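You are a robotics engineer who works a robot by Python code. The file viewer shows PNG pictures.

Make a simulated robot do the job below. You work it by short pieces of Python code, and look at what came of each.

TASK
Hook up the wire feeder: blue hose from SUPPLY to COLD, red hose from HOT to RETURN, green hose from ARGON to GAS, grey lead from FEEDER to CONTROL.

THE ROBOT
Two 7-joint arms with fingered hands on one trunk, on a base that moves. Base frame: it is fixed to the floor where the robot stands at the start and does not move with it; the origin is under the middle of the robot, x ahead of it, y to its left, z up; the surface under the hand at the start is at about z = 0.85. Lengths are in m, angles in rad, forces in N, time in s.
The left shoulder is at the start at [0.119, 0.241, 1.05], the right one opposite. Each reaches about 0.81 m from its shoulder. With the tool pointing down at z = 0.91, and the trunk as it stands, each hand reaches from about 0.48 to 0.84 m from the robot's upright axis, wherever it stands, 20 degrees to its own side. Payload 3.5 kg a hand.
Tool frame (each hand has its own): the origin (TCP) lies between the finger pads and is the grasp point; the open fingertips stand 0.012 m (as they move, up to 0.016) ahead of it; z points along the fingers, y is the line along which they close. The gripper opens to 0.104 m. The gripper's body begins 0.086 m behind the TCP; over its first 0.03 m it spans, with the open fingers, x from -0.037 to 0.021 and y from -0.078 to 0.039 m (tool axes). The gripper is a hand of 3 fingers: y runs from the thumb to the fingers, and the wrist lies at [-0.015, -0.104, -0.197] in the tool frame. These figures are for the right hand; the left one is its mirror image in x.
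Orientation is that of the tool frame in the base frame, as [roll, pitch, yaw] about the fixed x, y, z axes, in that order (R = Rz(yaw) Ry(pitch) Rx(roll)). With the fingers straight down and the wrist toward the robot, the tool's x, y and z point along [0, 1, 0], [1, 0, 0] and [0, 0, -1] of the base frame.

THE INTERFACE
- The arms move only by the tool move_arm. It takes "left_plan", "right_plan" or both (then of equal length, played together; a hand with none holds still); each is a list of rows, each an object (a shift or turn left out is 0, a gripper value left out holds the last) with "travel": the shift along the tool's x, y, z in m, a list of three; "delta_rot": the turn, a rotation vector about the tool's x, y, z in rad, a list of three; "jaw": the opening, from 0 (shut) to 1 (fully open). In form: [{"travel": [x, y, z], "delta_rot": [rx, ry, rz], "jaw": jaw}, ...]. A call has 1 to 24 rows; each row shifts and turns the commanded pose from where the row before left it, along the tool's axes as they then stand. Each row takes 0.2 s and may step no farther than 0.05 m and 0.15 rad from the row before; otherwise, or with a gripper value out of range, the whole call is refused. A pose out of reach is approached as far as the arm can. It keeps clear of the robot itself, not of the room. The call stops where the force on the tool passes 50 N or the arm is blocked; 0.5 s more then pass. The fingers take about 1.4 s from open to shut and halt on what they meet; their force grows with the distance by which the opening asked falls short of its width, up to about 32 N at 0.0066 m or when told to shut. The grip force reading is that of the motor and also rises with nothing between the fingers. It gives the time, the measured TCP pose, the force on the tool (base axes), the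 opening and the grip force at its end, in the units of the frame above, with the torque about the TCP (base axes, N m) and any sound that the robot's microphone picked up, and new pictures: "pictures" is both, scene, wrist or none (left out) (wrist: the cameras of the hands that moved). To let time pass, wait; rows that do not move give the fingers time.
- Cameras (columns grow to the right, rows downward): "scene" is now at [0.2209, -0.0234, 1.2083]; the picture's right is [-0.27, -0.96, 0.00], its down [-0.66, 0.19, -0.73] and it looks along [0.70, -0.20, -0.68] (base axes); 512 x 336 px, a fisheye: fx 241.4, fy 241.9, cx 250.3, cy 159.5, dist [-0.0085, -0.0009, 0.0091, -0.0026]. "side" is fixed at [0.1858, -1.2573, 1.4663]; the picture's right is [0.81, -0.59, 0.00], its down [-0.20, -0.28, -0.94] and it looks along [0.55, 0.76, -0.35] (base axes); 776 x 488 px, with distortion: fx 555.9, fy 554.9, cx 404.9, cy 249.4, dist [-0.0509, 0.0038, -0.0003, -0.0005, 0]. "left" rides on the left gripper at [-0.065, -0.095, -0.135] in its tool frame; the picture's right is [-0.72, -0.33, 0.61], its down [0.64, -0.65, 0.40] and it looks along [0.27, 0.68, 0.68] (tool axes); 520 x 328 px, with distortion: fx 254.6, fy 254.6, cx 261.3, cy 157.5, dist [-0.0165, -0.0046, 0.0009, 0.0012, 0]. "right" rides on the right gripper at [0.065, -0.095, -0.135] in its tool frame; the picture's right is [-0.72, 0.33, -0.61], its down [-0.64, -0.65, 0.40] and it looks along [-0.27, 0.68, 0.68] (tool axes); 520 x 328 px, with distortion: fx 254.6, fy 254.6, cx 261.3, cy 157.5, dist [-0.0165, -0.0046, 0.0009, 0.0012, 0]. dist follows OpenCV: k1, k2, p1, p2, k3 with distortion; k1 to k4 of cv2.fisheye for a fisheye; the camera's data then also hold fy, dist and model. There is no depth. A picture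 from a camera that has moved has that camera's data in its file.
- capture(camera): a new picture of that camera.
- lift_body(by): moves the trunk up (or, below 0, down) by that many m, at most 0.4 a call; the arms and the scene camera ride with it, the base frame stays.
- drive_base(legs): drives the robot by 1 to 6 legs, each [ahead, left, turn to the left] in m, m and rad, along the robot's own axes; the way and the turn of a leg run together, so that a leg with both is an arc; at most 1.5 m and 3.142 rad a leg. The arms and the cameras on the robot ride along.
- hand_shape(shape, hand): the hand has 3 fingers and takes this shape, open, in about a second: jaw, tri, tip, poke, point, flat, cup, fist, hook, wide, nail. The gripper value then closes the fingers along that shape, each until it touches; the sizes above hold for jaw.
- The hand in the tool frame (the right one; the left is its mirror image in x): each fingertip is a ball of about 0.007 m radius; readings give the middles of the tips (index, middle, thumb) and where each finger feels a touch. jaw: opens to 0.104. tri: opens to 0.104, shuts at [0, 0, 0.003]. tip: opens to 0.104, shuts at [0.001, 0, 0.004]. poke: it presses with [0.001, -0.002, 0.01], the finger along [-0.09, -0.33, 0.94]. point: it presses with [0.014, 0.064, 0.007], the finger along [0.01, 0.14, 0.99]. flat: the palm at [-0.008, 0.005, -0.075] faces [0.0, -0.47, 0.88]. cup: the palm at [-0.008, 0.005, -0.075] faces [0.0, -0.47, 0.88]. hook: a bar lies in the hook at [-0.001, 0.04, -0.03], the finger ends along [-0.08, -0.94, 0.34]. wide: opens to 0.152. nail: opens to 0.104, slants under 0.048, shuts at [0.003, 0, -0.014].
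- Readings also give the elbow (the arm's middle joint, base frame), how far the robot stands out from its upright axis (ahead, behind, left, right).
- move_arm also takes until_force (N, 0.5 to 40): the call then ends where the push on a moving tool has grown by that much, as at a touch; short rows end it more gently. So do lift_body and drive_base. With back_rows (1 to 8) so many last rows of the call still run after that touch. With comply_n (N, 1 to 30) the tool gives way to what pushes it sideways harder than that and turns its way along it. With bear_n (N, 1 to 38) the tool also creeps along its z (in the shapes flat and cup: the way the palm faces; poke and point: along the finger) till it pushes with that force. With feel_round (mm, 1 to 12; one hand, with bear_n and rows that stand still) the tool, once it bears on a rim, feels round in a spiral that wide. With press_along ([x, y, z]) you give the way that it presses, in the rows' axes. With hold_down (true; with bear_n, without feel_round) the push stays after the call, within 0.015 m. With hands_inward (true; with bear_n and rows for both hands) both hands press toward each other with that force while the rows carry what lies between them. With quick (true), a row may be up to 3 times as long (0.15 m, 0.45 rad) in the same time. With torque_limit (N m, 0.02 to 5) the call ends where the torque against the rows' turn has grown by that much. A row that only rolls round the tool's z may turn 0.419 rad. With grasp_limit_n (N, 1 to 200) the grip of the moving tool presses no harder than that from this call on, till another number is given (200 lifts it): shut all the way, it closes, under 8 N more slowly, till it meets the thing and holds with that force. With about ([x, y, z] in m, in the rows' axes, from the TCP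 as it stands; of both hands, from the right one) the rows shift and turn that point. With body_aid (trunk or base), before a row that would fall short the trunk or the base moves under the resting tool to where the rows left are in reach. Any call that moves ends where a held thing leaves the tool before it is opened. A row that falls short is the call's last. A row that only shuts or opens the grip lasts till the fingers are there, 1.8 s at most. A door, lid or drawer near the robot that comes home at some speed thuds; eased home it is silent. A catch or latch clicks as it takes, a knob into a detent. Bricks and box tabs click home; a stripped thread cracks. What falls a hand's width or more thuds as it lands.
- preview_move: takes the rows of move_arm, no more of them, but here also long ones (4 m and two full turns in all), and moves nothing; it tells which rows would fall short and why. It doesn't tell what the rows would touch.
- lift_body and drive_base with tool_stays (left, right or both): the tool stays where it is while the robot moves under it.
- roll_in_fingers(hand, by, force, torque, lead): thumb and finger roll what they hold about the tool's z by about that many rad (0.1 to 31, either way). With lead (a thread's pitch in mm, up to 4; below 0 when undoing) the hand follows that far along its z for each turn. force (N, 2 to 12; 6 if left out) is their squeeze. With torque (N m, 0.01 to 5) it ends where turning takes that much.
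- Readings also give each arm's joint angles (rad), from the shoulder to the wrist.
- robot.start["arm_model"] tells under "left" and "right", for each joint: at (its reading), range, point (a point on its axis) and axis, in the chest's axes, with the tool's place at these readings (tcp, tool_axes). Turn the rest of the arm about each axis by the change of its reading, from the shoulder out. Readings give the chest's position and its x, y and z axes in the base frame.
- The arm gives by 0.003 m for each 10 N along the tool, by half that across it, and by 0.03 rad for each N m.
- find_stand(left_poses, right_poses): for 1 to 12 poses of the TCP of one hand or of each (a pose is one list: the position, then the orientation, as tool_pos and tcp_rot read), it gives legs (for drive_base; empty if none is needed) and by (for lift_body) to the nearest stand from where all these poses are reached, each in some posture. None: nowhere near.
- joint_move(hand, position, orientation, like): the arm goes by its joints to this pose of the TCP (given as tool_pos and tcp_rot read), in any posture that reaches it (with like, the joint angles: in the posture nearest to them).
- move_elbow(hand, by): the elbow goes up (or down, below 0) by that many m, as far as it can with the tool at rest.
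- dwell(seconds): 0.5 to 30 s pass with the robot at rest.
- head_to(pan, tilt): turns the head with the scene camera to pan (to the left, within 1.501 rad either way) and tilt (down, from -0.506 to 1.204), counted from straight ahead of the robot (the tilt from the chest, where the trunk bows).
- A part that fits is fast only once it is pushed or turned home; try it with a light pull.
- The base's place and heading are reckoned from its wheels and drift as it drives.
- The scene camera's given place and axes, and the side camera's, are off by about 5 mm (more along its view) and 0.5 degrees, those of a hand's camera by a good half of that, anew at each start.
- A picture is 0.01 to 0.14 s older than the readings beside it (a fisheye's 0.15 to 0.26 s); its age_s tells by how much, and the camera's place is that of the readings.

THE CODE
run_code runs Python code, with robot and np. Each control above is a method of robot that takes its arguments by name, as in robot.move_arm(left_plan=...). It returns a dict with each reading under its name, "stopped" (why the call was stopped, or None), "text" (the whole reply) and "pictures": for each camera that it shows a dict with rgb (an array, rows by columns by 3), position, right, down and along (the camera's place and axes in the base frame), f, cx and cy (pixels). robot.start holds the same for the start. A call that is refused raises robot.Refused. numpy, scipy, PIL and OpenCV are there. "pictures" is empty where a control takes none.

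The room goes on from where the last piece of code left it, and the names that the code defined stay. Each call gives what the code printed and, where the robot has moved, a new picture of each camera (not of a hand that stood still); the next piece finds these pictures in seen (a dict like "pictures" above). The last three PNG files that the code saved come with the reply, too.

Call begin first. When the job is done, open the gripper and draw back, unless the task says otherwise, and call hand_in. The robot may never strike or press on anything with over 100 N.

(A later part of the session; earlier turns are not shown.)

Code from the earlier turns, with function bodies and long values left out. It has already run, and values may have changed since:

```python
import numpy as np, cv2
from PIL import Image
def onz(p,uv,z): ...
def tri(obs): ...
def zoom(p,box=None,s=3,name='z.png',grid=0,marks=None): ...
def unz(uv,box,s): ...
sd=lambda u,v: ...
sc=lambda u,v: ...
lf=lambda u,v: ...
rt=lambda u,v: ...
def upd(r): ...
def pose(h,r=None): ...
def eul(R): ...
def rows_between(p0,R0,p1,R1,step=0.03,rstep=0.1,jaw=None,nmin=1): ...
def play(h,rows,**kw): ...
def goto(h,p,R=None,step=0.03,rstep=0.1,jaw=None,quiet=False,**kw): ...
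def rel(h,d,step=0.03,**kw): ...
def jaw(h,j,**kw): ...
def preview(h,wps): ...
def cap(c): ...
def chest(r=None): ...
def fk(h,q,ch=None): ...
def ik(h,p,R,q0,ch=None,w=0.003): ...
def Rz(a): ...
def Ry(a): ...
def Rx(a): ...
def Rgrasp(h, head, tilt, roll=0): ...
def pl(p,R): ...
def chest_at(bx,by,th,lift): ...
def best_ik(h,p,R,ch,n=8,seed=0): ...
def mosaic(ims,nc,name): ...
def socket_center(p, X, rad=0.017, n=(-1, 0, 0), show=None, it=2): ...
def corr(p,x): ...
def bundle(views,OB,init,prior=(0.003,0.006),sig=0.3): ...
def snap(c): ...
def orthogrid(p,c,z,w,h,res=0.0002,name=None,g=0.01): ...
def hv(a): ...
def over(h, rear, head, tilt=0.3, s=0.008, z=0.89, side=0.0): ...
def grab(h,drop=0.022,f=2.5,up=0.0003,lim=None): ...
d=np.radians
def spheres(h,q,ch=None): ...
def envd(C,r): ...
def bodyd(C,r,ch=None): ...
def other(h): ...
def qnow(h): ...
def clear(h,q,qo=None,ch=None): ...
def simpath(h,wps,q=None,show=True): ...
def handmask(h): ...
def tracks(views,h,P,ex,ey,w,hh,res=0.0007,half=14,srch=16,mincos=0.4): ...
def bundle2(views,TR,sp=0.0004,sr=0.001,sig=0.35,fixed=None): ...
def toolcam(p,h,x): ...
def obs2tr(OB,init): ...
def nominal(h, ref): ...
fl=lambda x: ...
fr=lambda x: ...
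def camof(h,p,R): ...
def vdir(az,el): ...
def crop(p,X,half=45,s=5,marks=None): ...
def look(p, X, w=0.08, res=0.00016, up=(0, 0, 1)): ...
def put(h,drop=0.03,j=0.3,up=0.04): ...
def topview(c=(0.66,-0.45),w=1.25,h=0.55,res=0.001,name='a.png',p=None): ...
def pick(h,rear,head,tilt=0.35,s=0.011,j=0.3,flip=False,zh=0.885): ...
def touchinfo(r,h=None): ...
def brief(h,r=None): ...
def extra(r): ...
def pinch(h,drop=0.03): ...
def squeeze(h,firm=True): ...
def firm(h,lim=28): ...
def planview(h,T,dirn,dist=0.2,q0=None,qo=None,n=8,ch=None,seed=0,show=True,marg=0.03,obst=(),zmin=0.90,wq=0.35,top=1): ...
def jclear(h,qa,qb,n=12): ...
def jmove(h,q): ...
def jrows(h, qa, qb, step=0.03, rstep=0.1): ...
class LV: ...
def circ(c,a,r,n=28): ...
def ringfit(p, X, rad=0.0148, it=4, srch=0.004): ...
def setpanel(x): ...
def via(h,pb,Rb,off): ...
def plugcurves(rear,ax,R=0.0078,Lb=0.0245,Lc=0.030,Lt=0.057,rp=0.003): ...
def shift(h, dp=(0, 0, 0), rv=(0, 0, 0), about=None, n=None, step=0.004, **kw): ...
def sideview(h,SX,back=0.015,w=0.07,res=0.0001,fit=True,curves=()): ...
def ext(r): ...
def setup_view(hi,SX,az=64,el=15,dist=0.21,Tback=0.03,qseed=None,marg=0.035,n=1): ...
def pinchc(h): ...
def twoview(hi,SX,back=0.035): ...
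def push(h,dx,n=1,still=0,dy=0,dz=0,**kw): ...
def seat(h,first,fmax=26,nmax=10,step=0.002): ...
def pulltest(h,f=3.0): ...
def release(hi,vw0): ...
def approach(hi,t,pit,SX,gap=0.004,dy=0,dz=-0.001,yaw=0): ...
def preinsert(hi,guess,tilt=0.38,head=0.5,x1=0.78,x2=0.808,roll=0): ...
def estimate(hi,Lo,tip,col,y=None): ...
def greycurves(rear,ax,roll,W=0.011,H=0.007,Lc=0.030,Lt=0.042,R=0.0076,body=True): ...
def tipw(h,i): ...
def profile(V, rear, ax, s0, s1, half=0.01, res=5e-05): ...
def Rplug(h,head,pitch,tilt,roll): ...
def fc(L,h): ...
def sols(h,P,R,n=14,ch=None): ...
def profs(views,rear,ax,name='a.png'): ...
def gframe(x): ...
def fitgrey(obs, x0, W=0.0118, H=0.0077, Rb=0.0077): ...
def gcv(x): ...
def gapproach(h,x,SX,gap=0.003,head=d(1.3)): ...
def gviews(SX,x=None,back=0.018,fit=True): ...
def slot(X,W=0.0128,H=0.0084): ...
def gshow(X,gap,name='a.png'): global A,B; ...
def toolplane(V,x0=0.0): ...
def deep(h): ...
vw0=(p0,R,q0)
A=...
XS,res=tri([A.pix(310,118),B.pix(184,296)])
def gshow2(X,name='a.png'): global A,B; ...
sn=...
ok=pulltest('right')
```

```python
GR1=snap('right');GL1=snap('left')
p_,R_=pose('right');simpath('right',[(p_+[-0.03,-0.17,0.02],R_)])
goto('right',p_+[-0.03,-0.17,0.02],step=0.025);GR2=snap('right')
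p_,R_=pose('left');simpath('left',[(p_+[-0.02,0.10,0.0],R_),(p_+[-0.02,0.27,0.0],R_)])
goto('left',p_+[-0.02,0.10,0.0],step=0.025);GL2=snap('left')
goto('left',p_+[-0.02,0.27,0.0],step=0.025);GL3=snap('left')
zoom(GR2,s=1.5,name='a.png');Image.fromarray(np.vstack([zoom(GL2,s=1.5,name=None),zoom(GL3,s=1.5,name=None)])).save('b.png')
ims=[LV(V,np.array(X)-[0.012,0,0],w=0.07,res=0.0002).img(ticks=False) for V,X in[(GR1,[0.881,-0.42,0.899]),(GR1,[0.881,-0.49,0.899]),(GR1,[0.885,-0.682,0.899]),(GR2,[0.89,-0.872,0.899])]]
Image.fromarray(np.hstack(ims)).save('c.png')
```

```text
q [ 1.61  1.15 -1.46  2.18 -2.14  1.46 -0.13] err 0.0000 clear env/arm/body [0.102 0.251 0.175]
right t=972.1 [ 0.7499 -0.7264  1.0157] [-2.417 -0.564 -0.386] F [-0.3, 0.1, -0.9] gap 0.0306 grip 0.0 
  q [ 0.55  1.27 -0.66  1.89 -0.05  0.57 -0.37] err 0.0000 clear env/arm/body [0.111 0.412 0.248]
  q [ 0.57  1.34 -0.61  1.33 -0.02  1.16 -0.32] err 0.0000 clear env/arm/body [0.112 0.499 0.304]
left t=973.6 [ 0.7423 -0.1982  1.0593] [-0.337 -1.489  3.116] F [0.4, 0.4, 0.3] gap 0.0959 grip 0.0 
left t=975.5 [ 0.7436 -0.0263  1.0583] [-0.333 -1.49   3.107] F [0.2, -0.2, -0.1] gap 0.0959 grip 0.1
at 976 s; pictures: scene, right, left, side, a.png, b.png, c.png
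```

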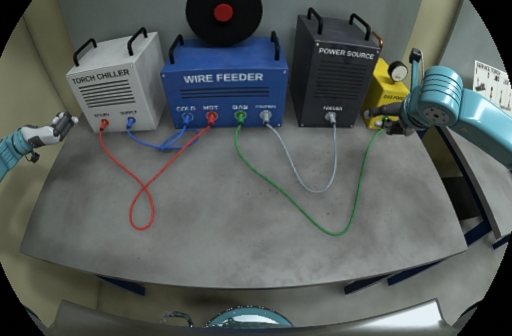

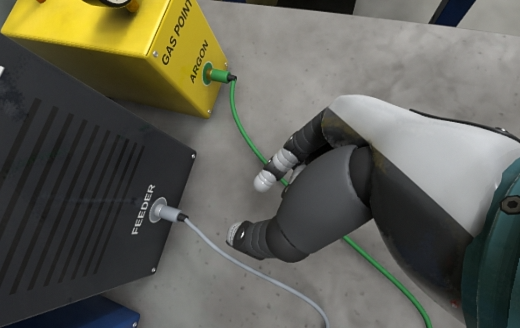

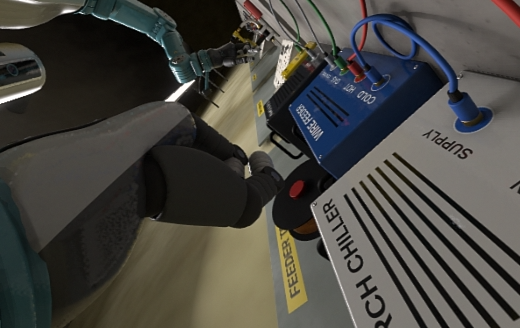

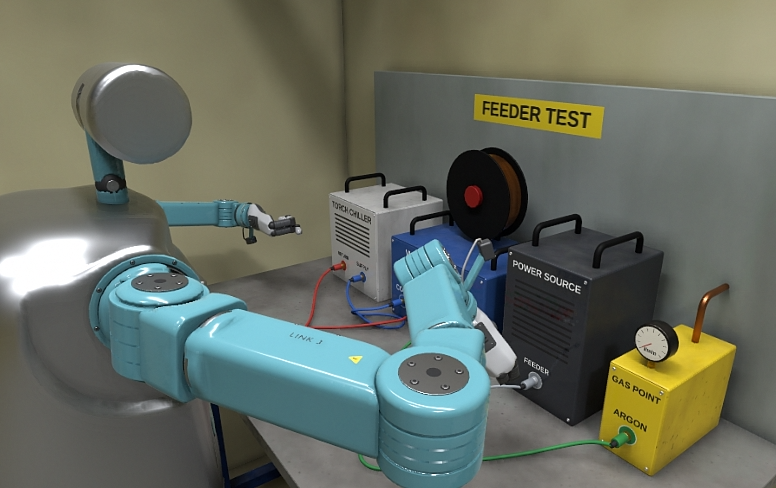

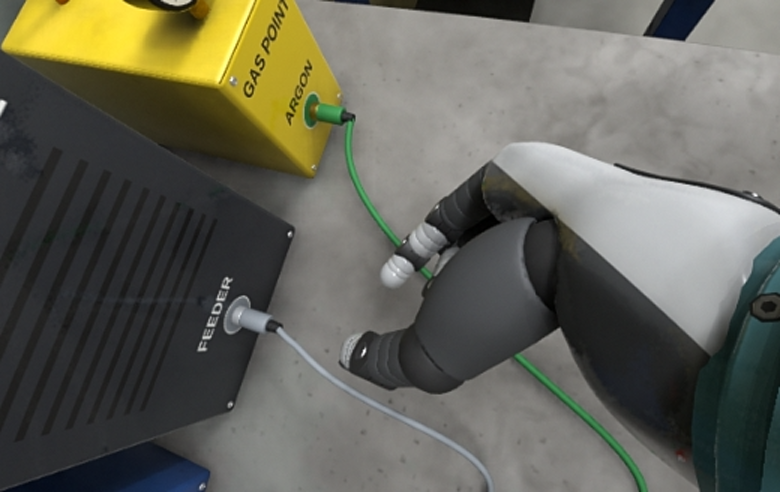

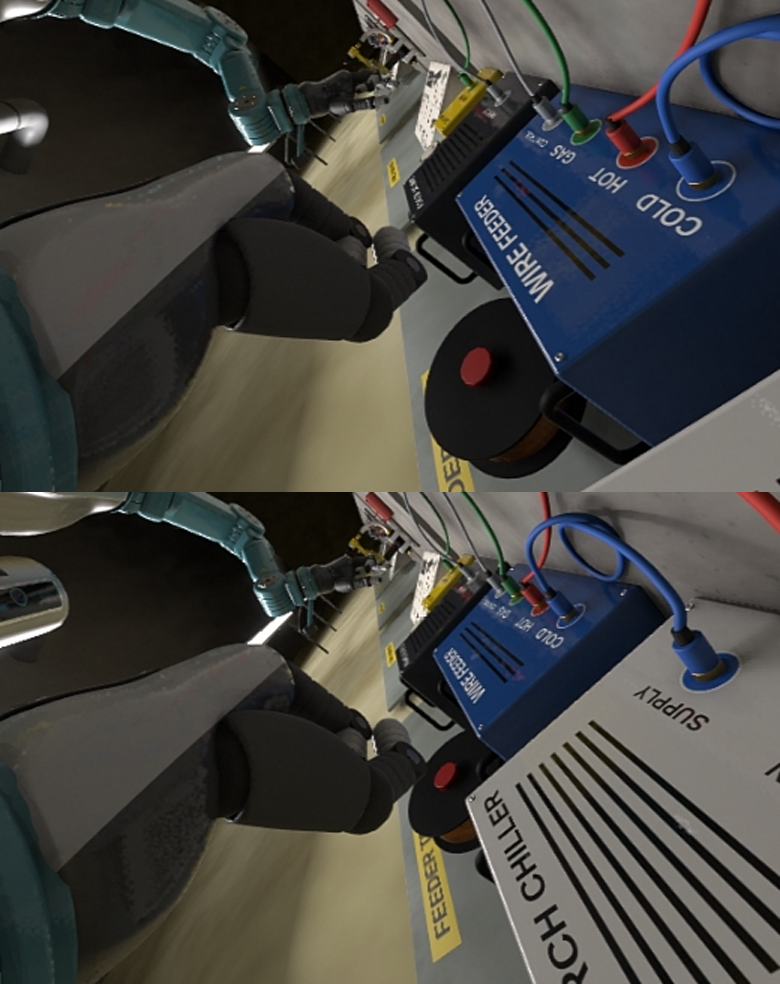

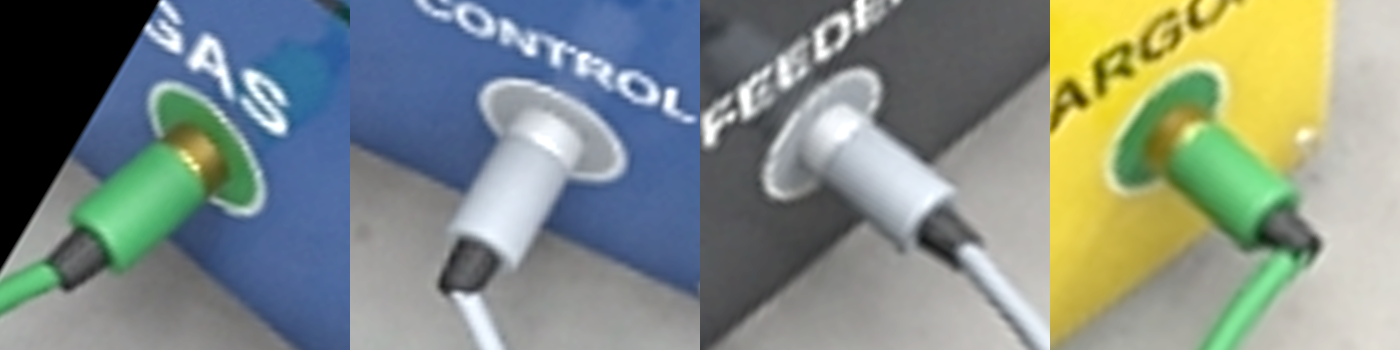

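```python
p_,R_=pose('left');simpath('left',[(p_+[-0.01,0.09,0.0],R_)])
goto('left',p_+[-0.01,0.09,0.0],step=0.025);GL4=snap('left')
SD=snap('side')
A=LV(GR2,[0.84,-0.865,0.89],w=0.14,res=0.0003);B=LV(SD,[0.84,-0.865,0.89],w=0.14,res=0.0003)
Image.fromarray(np.hstack([A.img(),B.img()])).save('a.png');print(GR2['position'])
zoom(GL4,s=2,name='b.png');
```

```text
q [ 0.79  1.2  -0.61  0.79 -0.22  1.58 -0.21] err 0.0001 clear env/arm/body [0.111 0.496 0.306]
left t=976.9 [0.7344 0.0634 1.0586] [-0.339 -1.489  3.116] F [0.4, 0.1, 0.1] gap 0.0959 grip 0.1 
[ 0.7109 -0.73    1.1919]
at 977 s; pictures: scene, left, side, a.png, b.png
```

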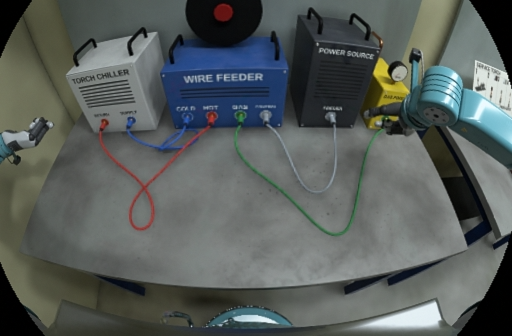

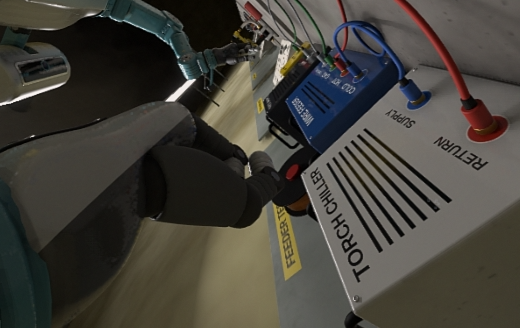

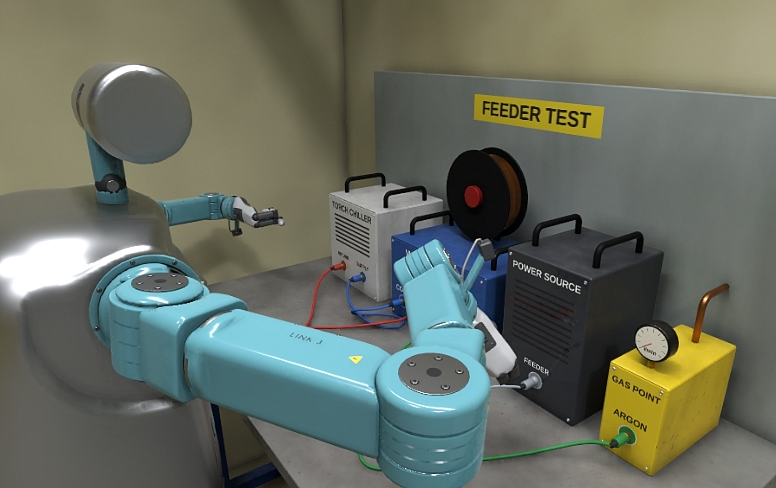

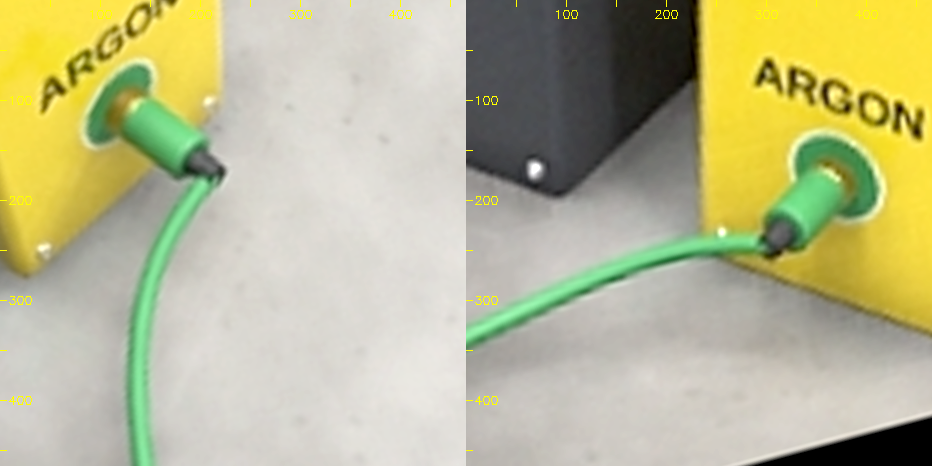

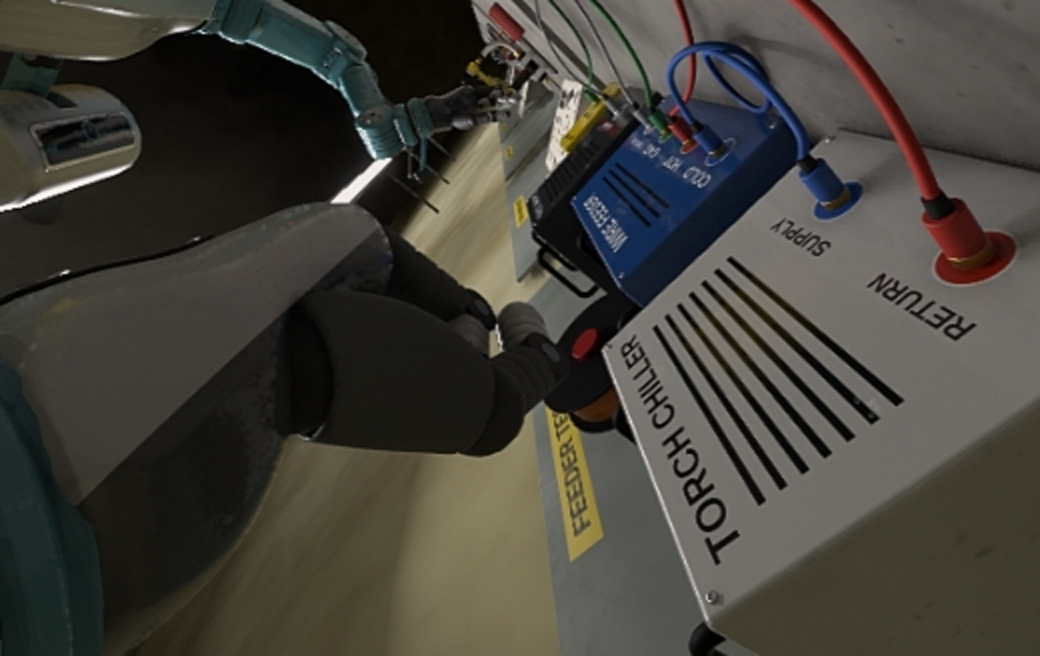

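```python
S0=robot.start['pictures'];print(S0.keys())
Image.fromarray(np.vstack([S0['side']['rgb'],SD['rgb']])).save('a.png')
zoom(S0['scene'],s=2.2,name='b.png')
T,e=tri([A.pix(219,176),B.pix(303,248)]);print('tail',T,e)
cA=np.array([(219,176),(195,196),(175,222),(158,255),(146,295),(139,340),(137,400),(143,460)],float)
cB=np.array([(303,248),(270,243),(235,245),(195,252),(150,268),(100,290),(50,314),(0,338)],float)
from scipy.interpolate import interp1d
fB=interp1d(np.arange(8),cB,axis=0)
for a in cA[1:6]:
    best=min(((np.abs(tri([A.pix(*a),B.pix(*fB(t_))])[1]-e).sum(),t_) for t_ in np.arange(0,7,0.25)))
    print(tri([A.pix(*a),B.pix(*fB(best[1]))])[0].round(4),np.round(best,2))
```

```text
dict_keys(['scene', 'right', 'left', 'side'])
tail [ 0.86   -0.8803  0.88  ] [ 1.1  1.3  1.6 -1. ]
[ 0.8616 -0.8709  0.8769] [0.4  0.75]
[ 0.8615 -0.8615  0.8729] [0.4 1.5]
[ 0.8581 -0.8504  0.8692] [0.1 2.5]
[ 0.8522 -0.8391  0.8645] [0.8 3.5]
[ 0.8458 -0.829   0.8583] [1.2  4.25]
at 977 s; pictures: a.png, b.png
```

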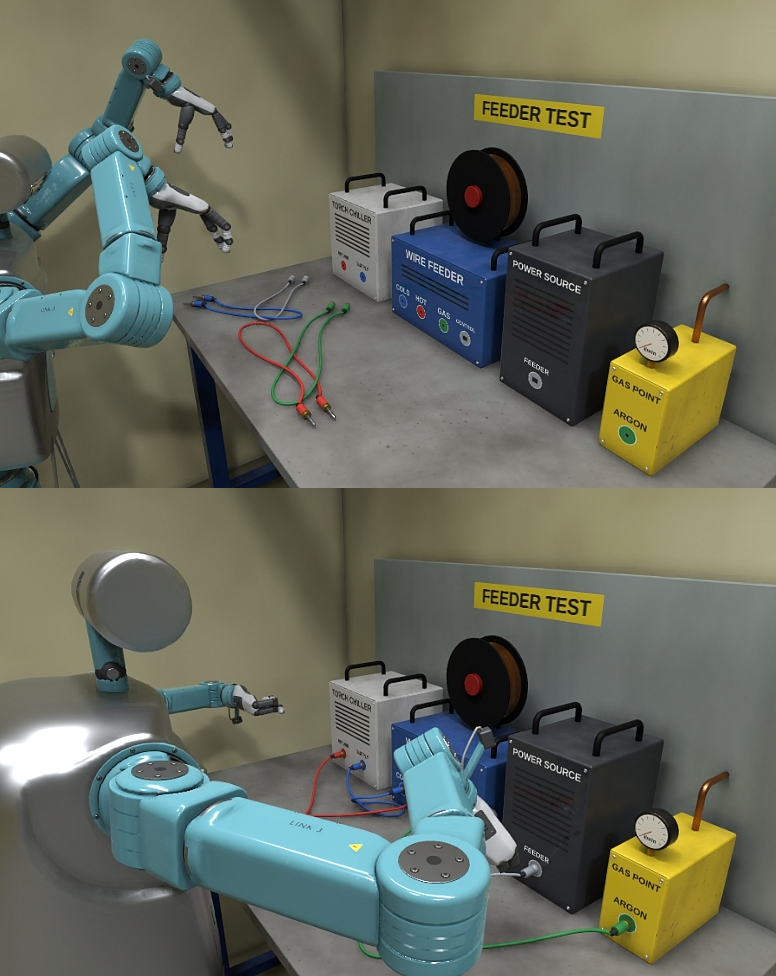

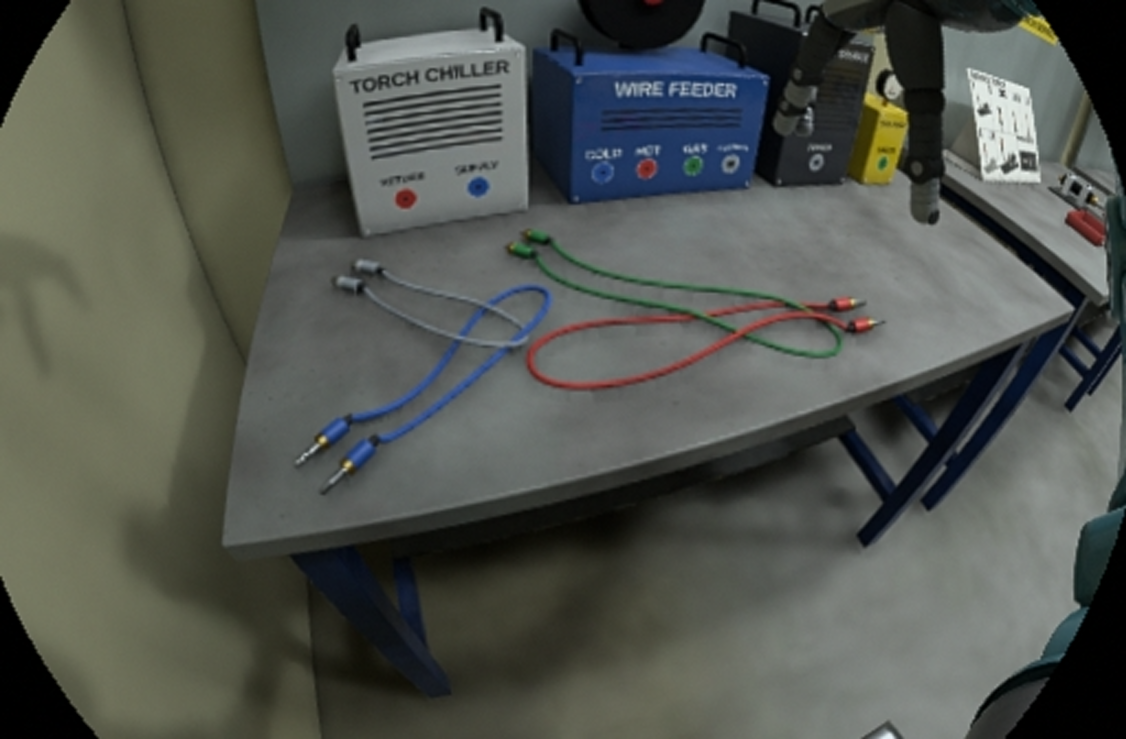

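```python
orthogrid(GR2,[0.76,-0.78],0.853,0.26,0.24,name='a.png')
for px in [(238,115),(250,143),(266,163),(345,238),(400,280)]: print(px,onz(GR2,px,0.853).round(3))
for px in [(200,235),(260,272),(320,305)]: print('grey',px,onz(GR2,px,0.86).round(3))
Rs=Rgrasp('left',0,0.6,0.15)
simpath('right',[([0.74,-0.735,0.93],Rs),([0.74,-0.735,0.865],Rs),([0.73,-0.85,0.865],Rs),([0.72,-0.83,0.95],Rs)])
```

```text
(238, 115) [ 0.85  -0.839  0.853]
(250, 143) [ 0.818 -0.803  0.853]
(266, 163) [ 0.786 -0.783  0.853]
(345, 238) [ 0.662 -0.722  0.853]
(400, 280) [ 0.592 -0.698  0.853]
grey (200, 235) [ 0.838 -0.663  0.86 ]
grey (260, 272) [ 0.747 -0.649  0.86 ]
grey (320, 305) [ 0.67  -0.641  0.86 ]
  q [ 1.51  0.89 -1.67  2.1  -2.45  1.79 -0.09] err 0.0000 clear env/arm/body [0.066 0.484 0.181]
  q [ 1.39  0.84 -1.75  1.99 -2.57  1.68 -0.02] err 0.0000 clear env/arm/body [0.001 0.482 0.184]
  q [ 1.41  1.17 -1.78  2.01 -2.63  1.42 -0.19] err 0.0000 clear env/arm/body [0.001 0.488 0.198]
  q [ 1.56  1.22 -1.68  2.19 -2.46  1.62 -0.27] err 0.0000 clear env/arm/body [0.044 0.498 0.204]
at 977 s; pictures: a.png
```

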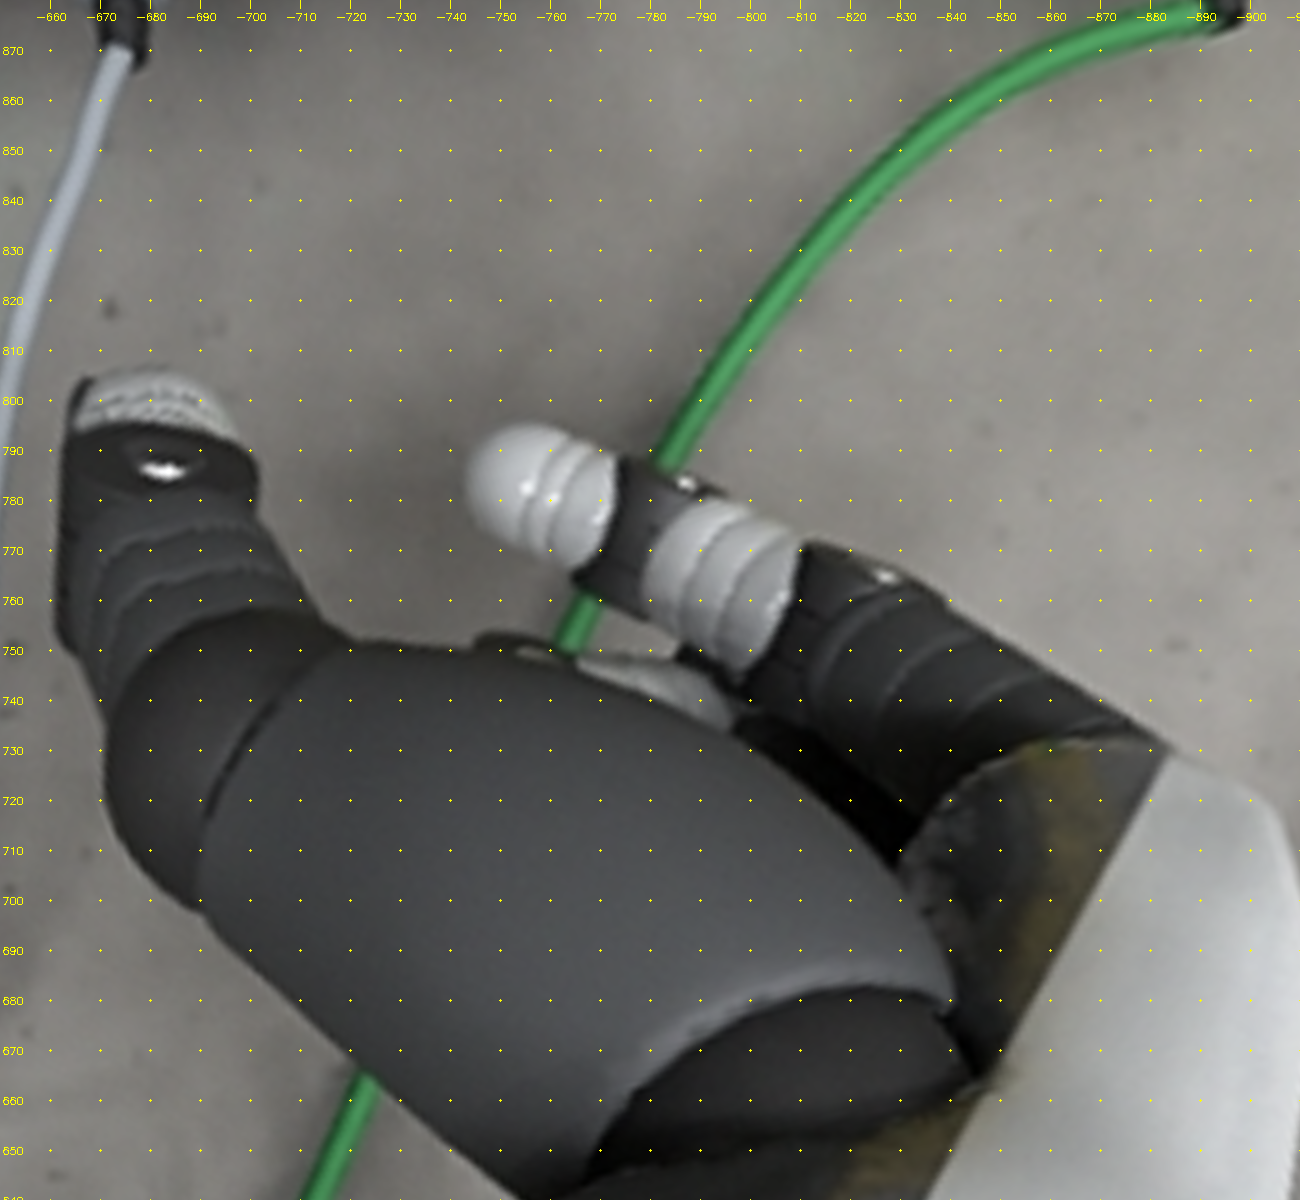

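```python
Rs=Rgrasp('left',0,0.6,0.05)
goto('right',[0.76,-0.728,0.93],Rs,step=0.02,jaw=0.04)
goto('right',[0.76,-0.728,0.875],Rs,step=0.015)
r=shift('right',[0,0,-0.018],step=0.002,until_force=2.5)
shift('right',[0,0,0.001])
r=shift('right',[-0.015,-0.125,0],step=0.006,until_force=3.5)
shift('right',[0,0.008,0.01],step=0.005);shift('right',[-0.02,0.03,0.07],step=0.015)
SD=snap('side');GR=snap('right')
A=LV(GR,[0.84,-0.865,0.89],w=0.14,res=0.0003);B=LV(SD,[0.84,-0.865,0.89],w=0.14,res=0.0003)
Image.fromarray(np.hstack([A.img(),B.img()])).save('a.png')
```

```text
right t=978.6 [ 0.7578 -0.7296  0.9287] [-3.081 -0.593 -0.033] F [0.3, 0.0, -0.3] gap 0.0035 grip 0.1 
right t=979.8 [ 0.7619 -0.7279  0.8764] [-3.078 -0.6   -0.035] F [-0.7, 0.3, -0.7] gap 0.0042 grip 0.1 
   >> stopped in row 9 (right hand): force
right t=982.3 [ 0.7632 -0.7279  0.8625] [-3.078 -0.6   -0.035] F [0.0, -0.4, 0.6] gap 0.0043 grip 0.0 STOP
right t=982.7 [ 0.7606 -0.7272  0.8633] [-3.077 -0.604 -0.034] F [0.4, 0.6, 2.1] gap 0.0018 grip 0.1 
right t=988.3 [ 0.7464 -0.8509  0.865 ] [-3.077 -0.603 -0.034] F [0.3, 1.5, 2.4] gap 0.0046 grip 0.0 
right t=989.4 [ 0.7463 -0.8431  0.8745] [-3.074 -0.601 -0.037] F [-0.7, -1.0, 0.5] gap 0.0039 grip 0.0 
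right t=991.0 [ 0.7261 -0.8129  0.9435] [-3.079 -0.604 -0.034] F [-0.3, 0.4, 0.4] gap 0.0027 grip 0.1
at 991 s; pictures: scene, right, side, a.png
```

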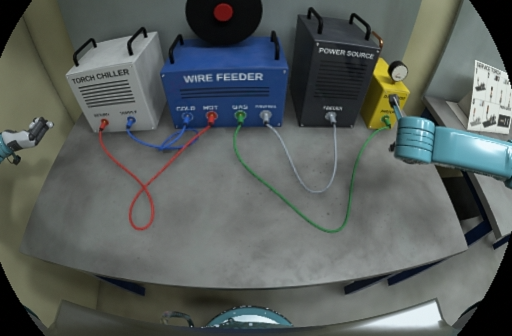

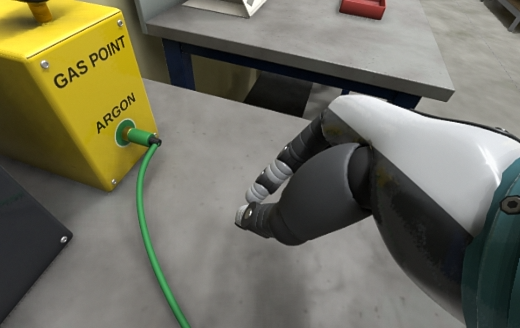

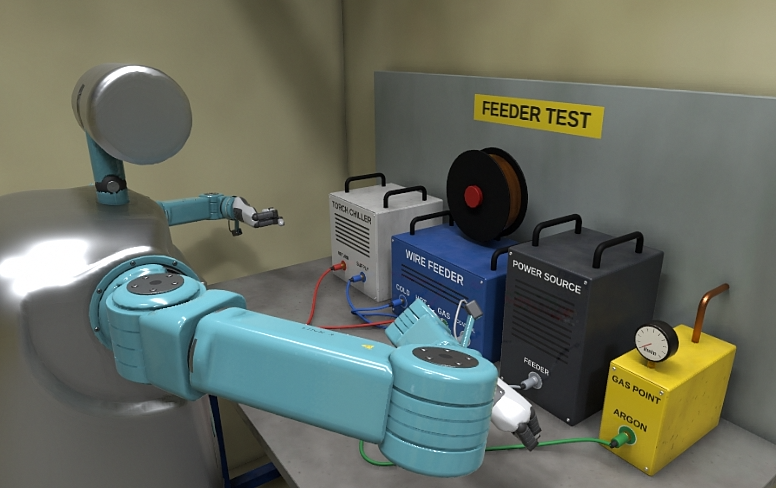

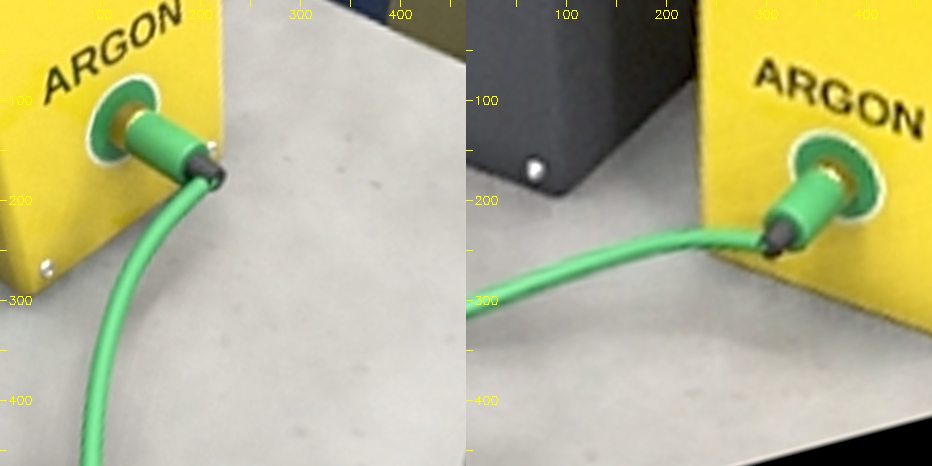

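```python
p_,R_=pose('right');simpath('right',[([0.70,-0.80,1.04],R_)])
goto('right',[0.70,-0.80,1.04],step=0.025)
p_,R_=pose('left');simpath('left',[([0.68,-0.12,1.08],R_)])
goto('left',[0.68,-0.12,1.08],step=0.025)
upd(robot.hand_shape(shape='jaw',hand='right'));upd(robot.hand_shape(shape='jaw',hand='left'))
jaw('right',1.0);jaw('left',1.0)
r=upd(robot.drive_base(legs=[[-0.15,0,0]]));extra(r);print(r['stopped'])
r=upd(robot.dwell(seconds=3));extra(r);brief('left');brief('right')
SC=snap('scene');zoom(SC,box=(60,20,460,260),s=3,name='a.png');
SD=snap('side');zoom(SD,box=(240,200,740,488),s=2.4,name='b.png');
```

```text
q [ 1.87  1.14 -1.72  2.33 -2.25  1.91 -0.26] err 0.0000 clear env/arm/body [0.112 0.495 0.153]
right t=992.4 [ 0.6999 -0.7982  1.0391] [-3.077 -0.601 -0.034] F [-0.5, -0.2, -1.3] gap 0.0027 grip 0.0 
  q [ 0.42  1.7  -0.76  1.93  0.48  0.88 -0.77] err 0.0001 clear env/arm/body [0.114 0.5   0.294]
left t=994.5 [ 0.6789 -0.1193  1.0816] [-0.328 -1.489  3.11 ] F [-0.2, -0.2, 0.1] gap 0.0959 grip 0.0 
right t=996.8 [ 0.7003 -0.7984  1.0386] [-3.078 -0.601 -0.034] F [-0.5, -0.4, -1.3] gap 0.0974 grip 0.0 
left t=997.1 [ 0.6787 -0.1198  1.0818] [-0.332 -1.487  3.111] F [-0.2, -1.1, 0.5] gap 0.0975 grip 0.1 
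None
left t=1002.0 [ 0.5263 -0.1243  1.0817] [-0.332 -1.487  3.111] F [-0.1, 0.1, 0.6] gap 0.0975 grip 0.1 
right t=1002.0 [ 0.5454 -0.8023  1.0382] [-3.076 -0.6   -0.035] F [1.2, -1.4, 0.9] gap 0.0974 grip 0.1
at 1003 s; pictures: scene, right, left, side, a.png, b.png
```

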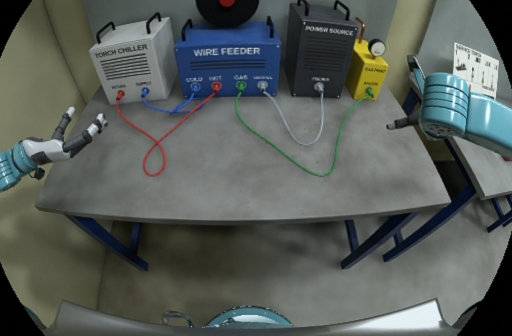

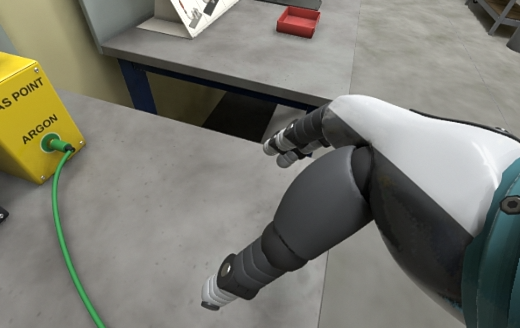

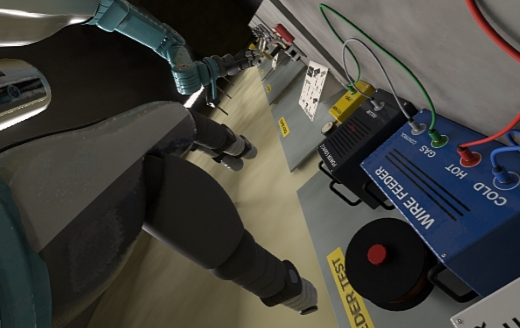

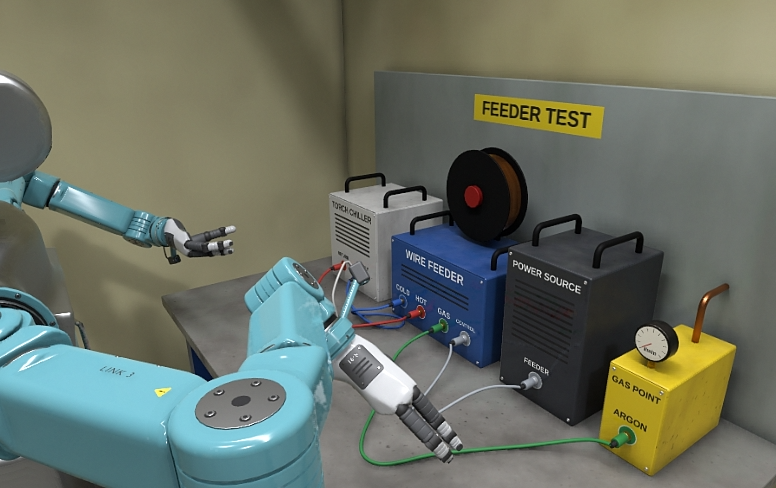

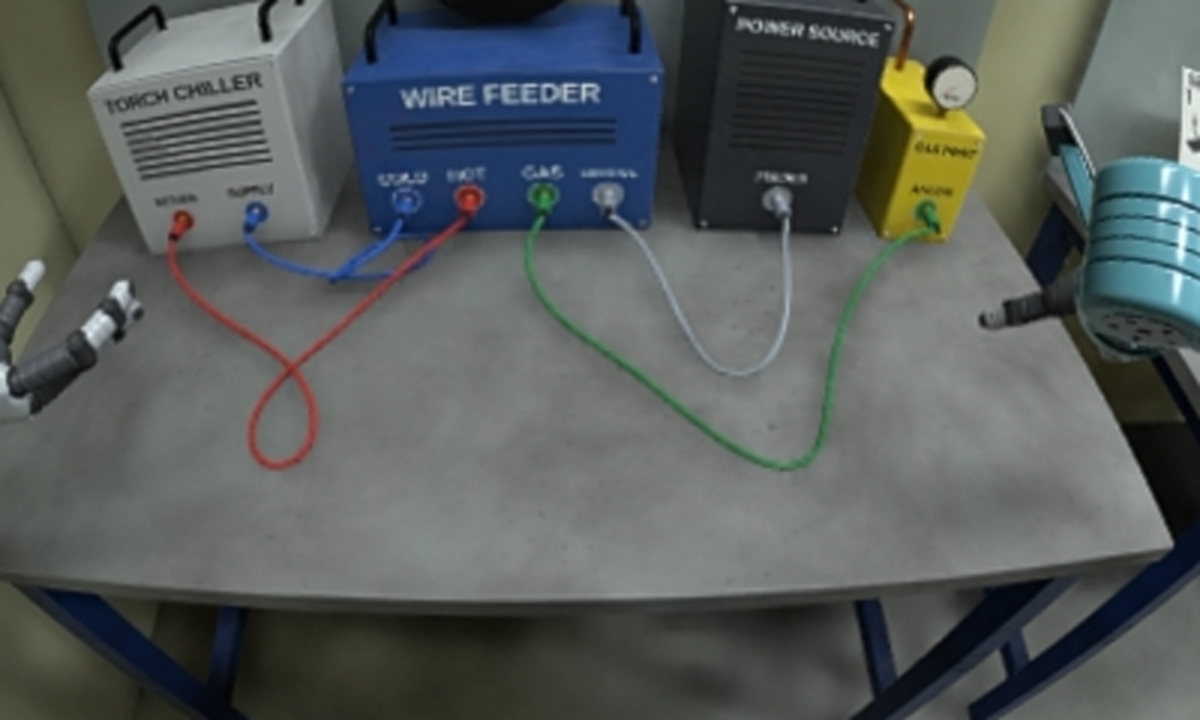

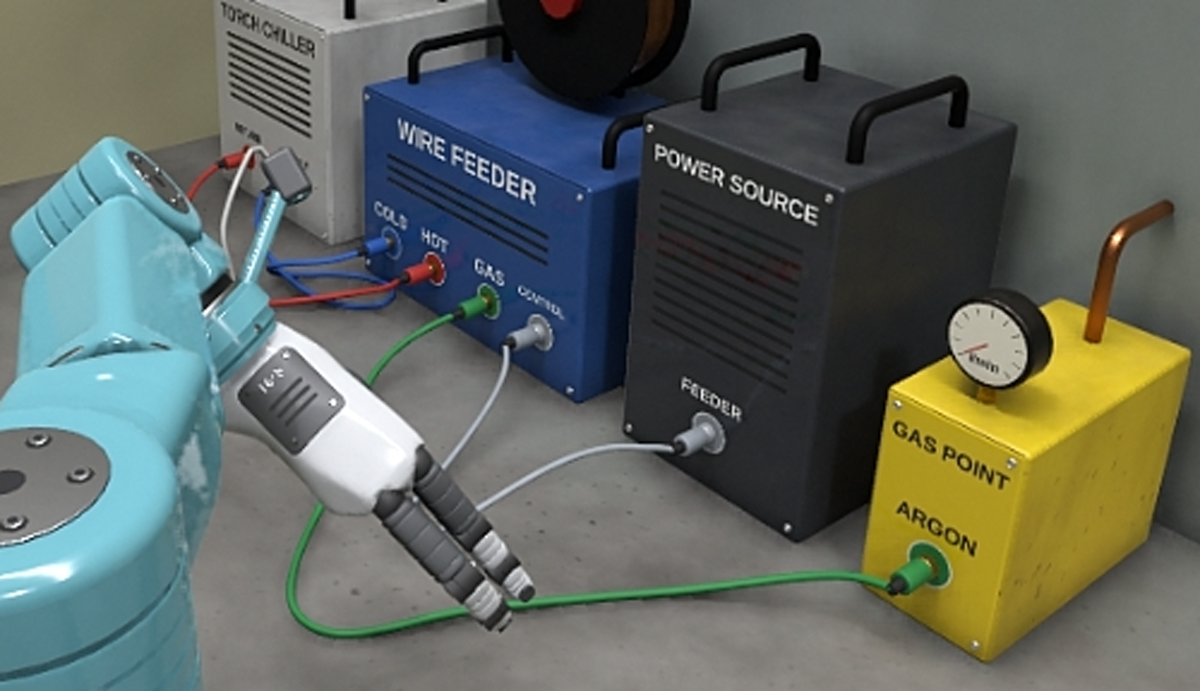

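Request:
hand_in()

```text
Handed in.
```

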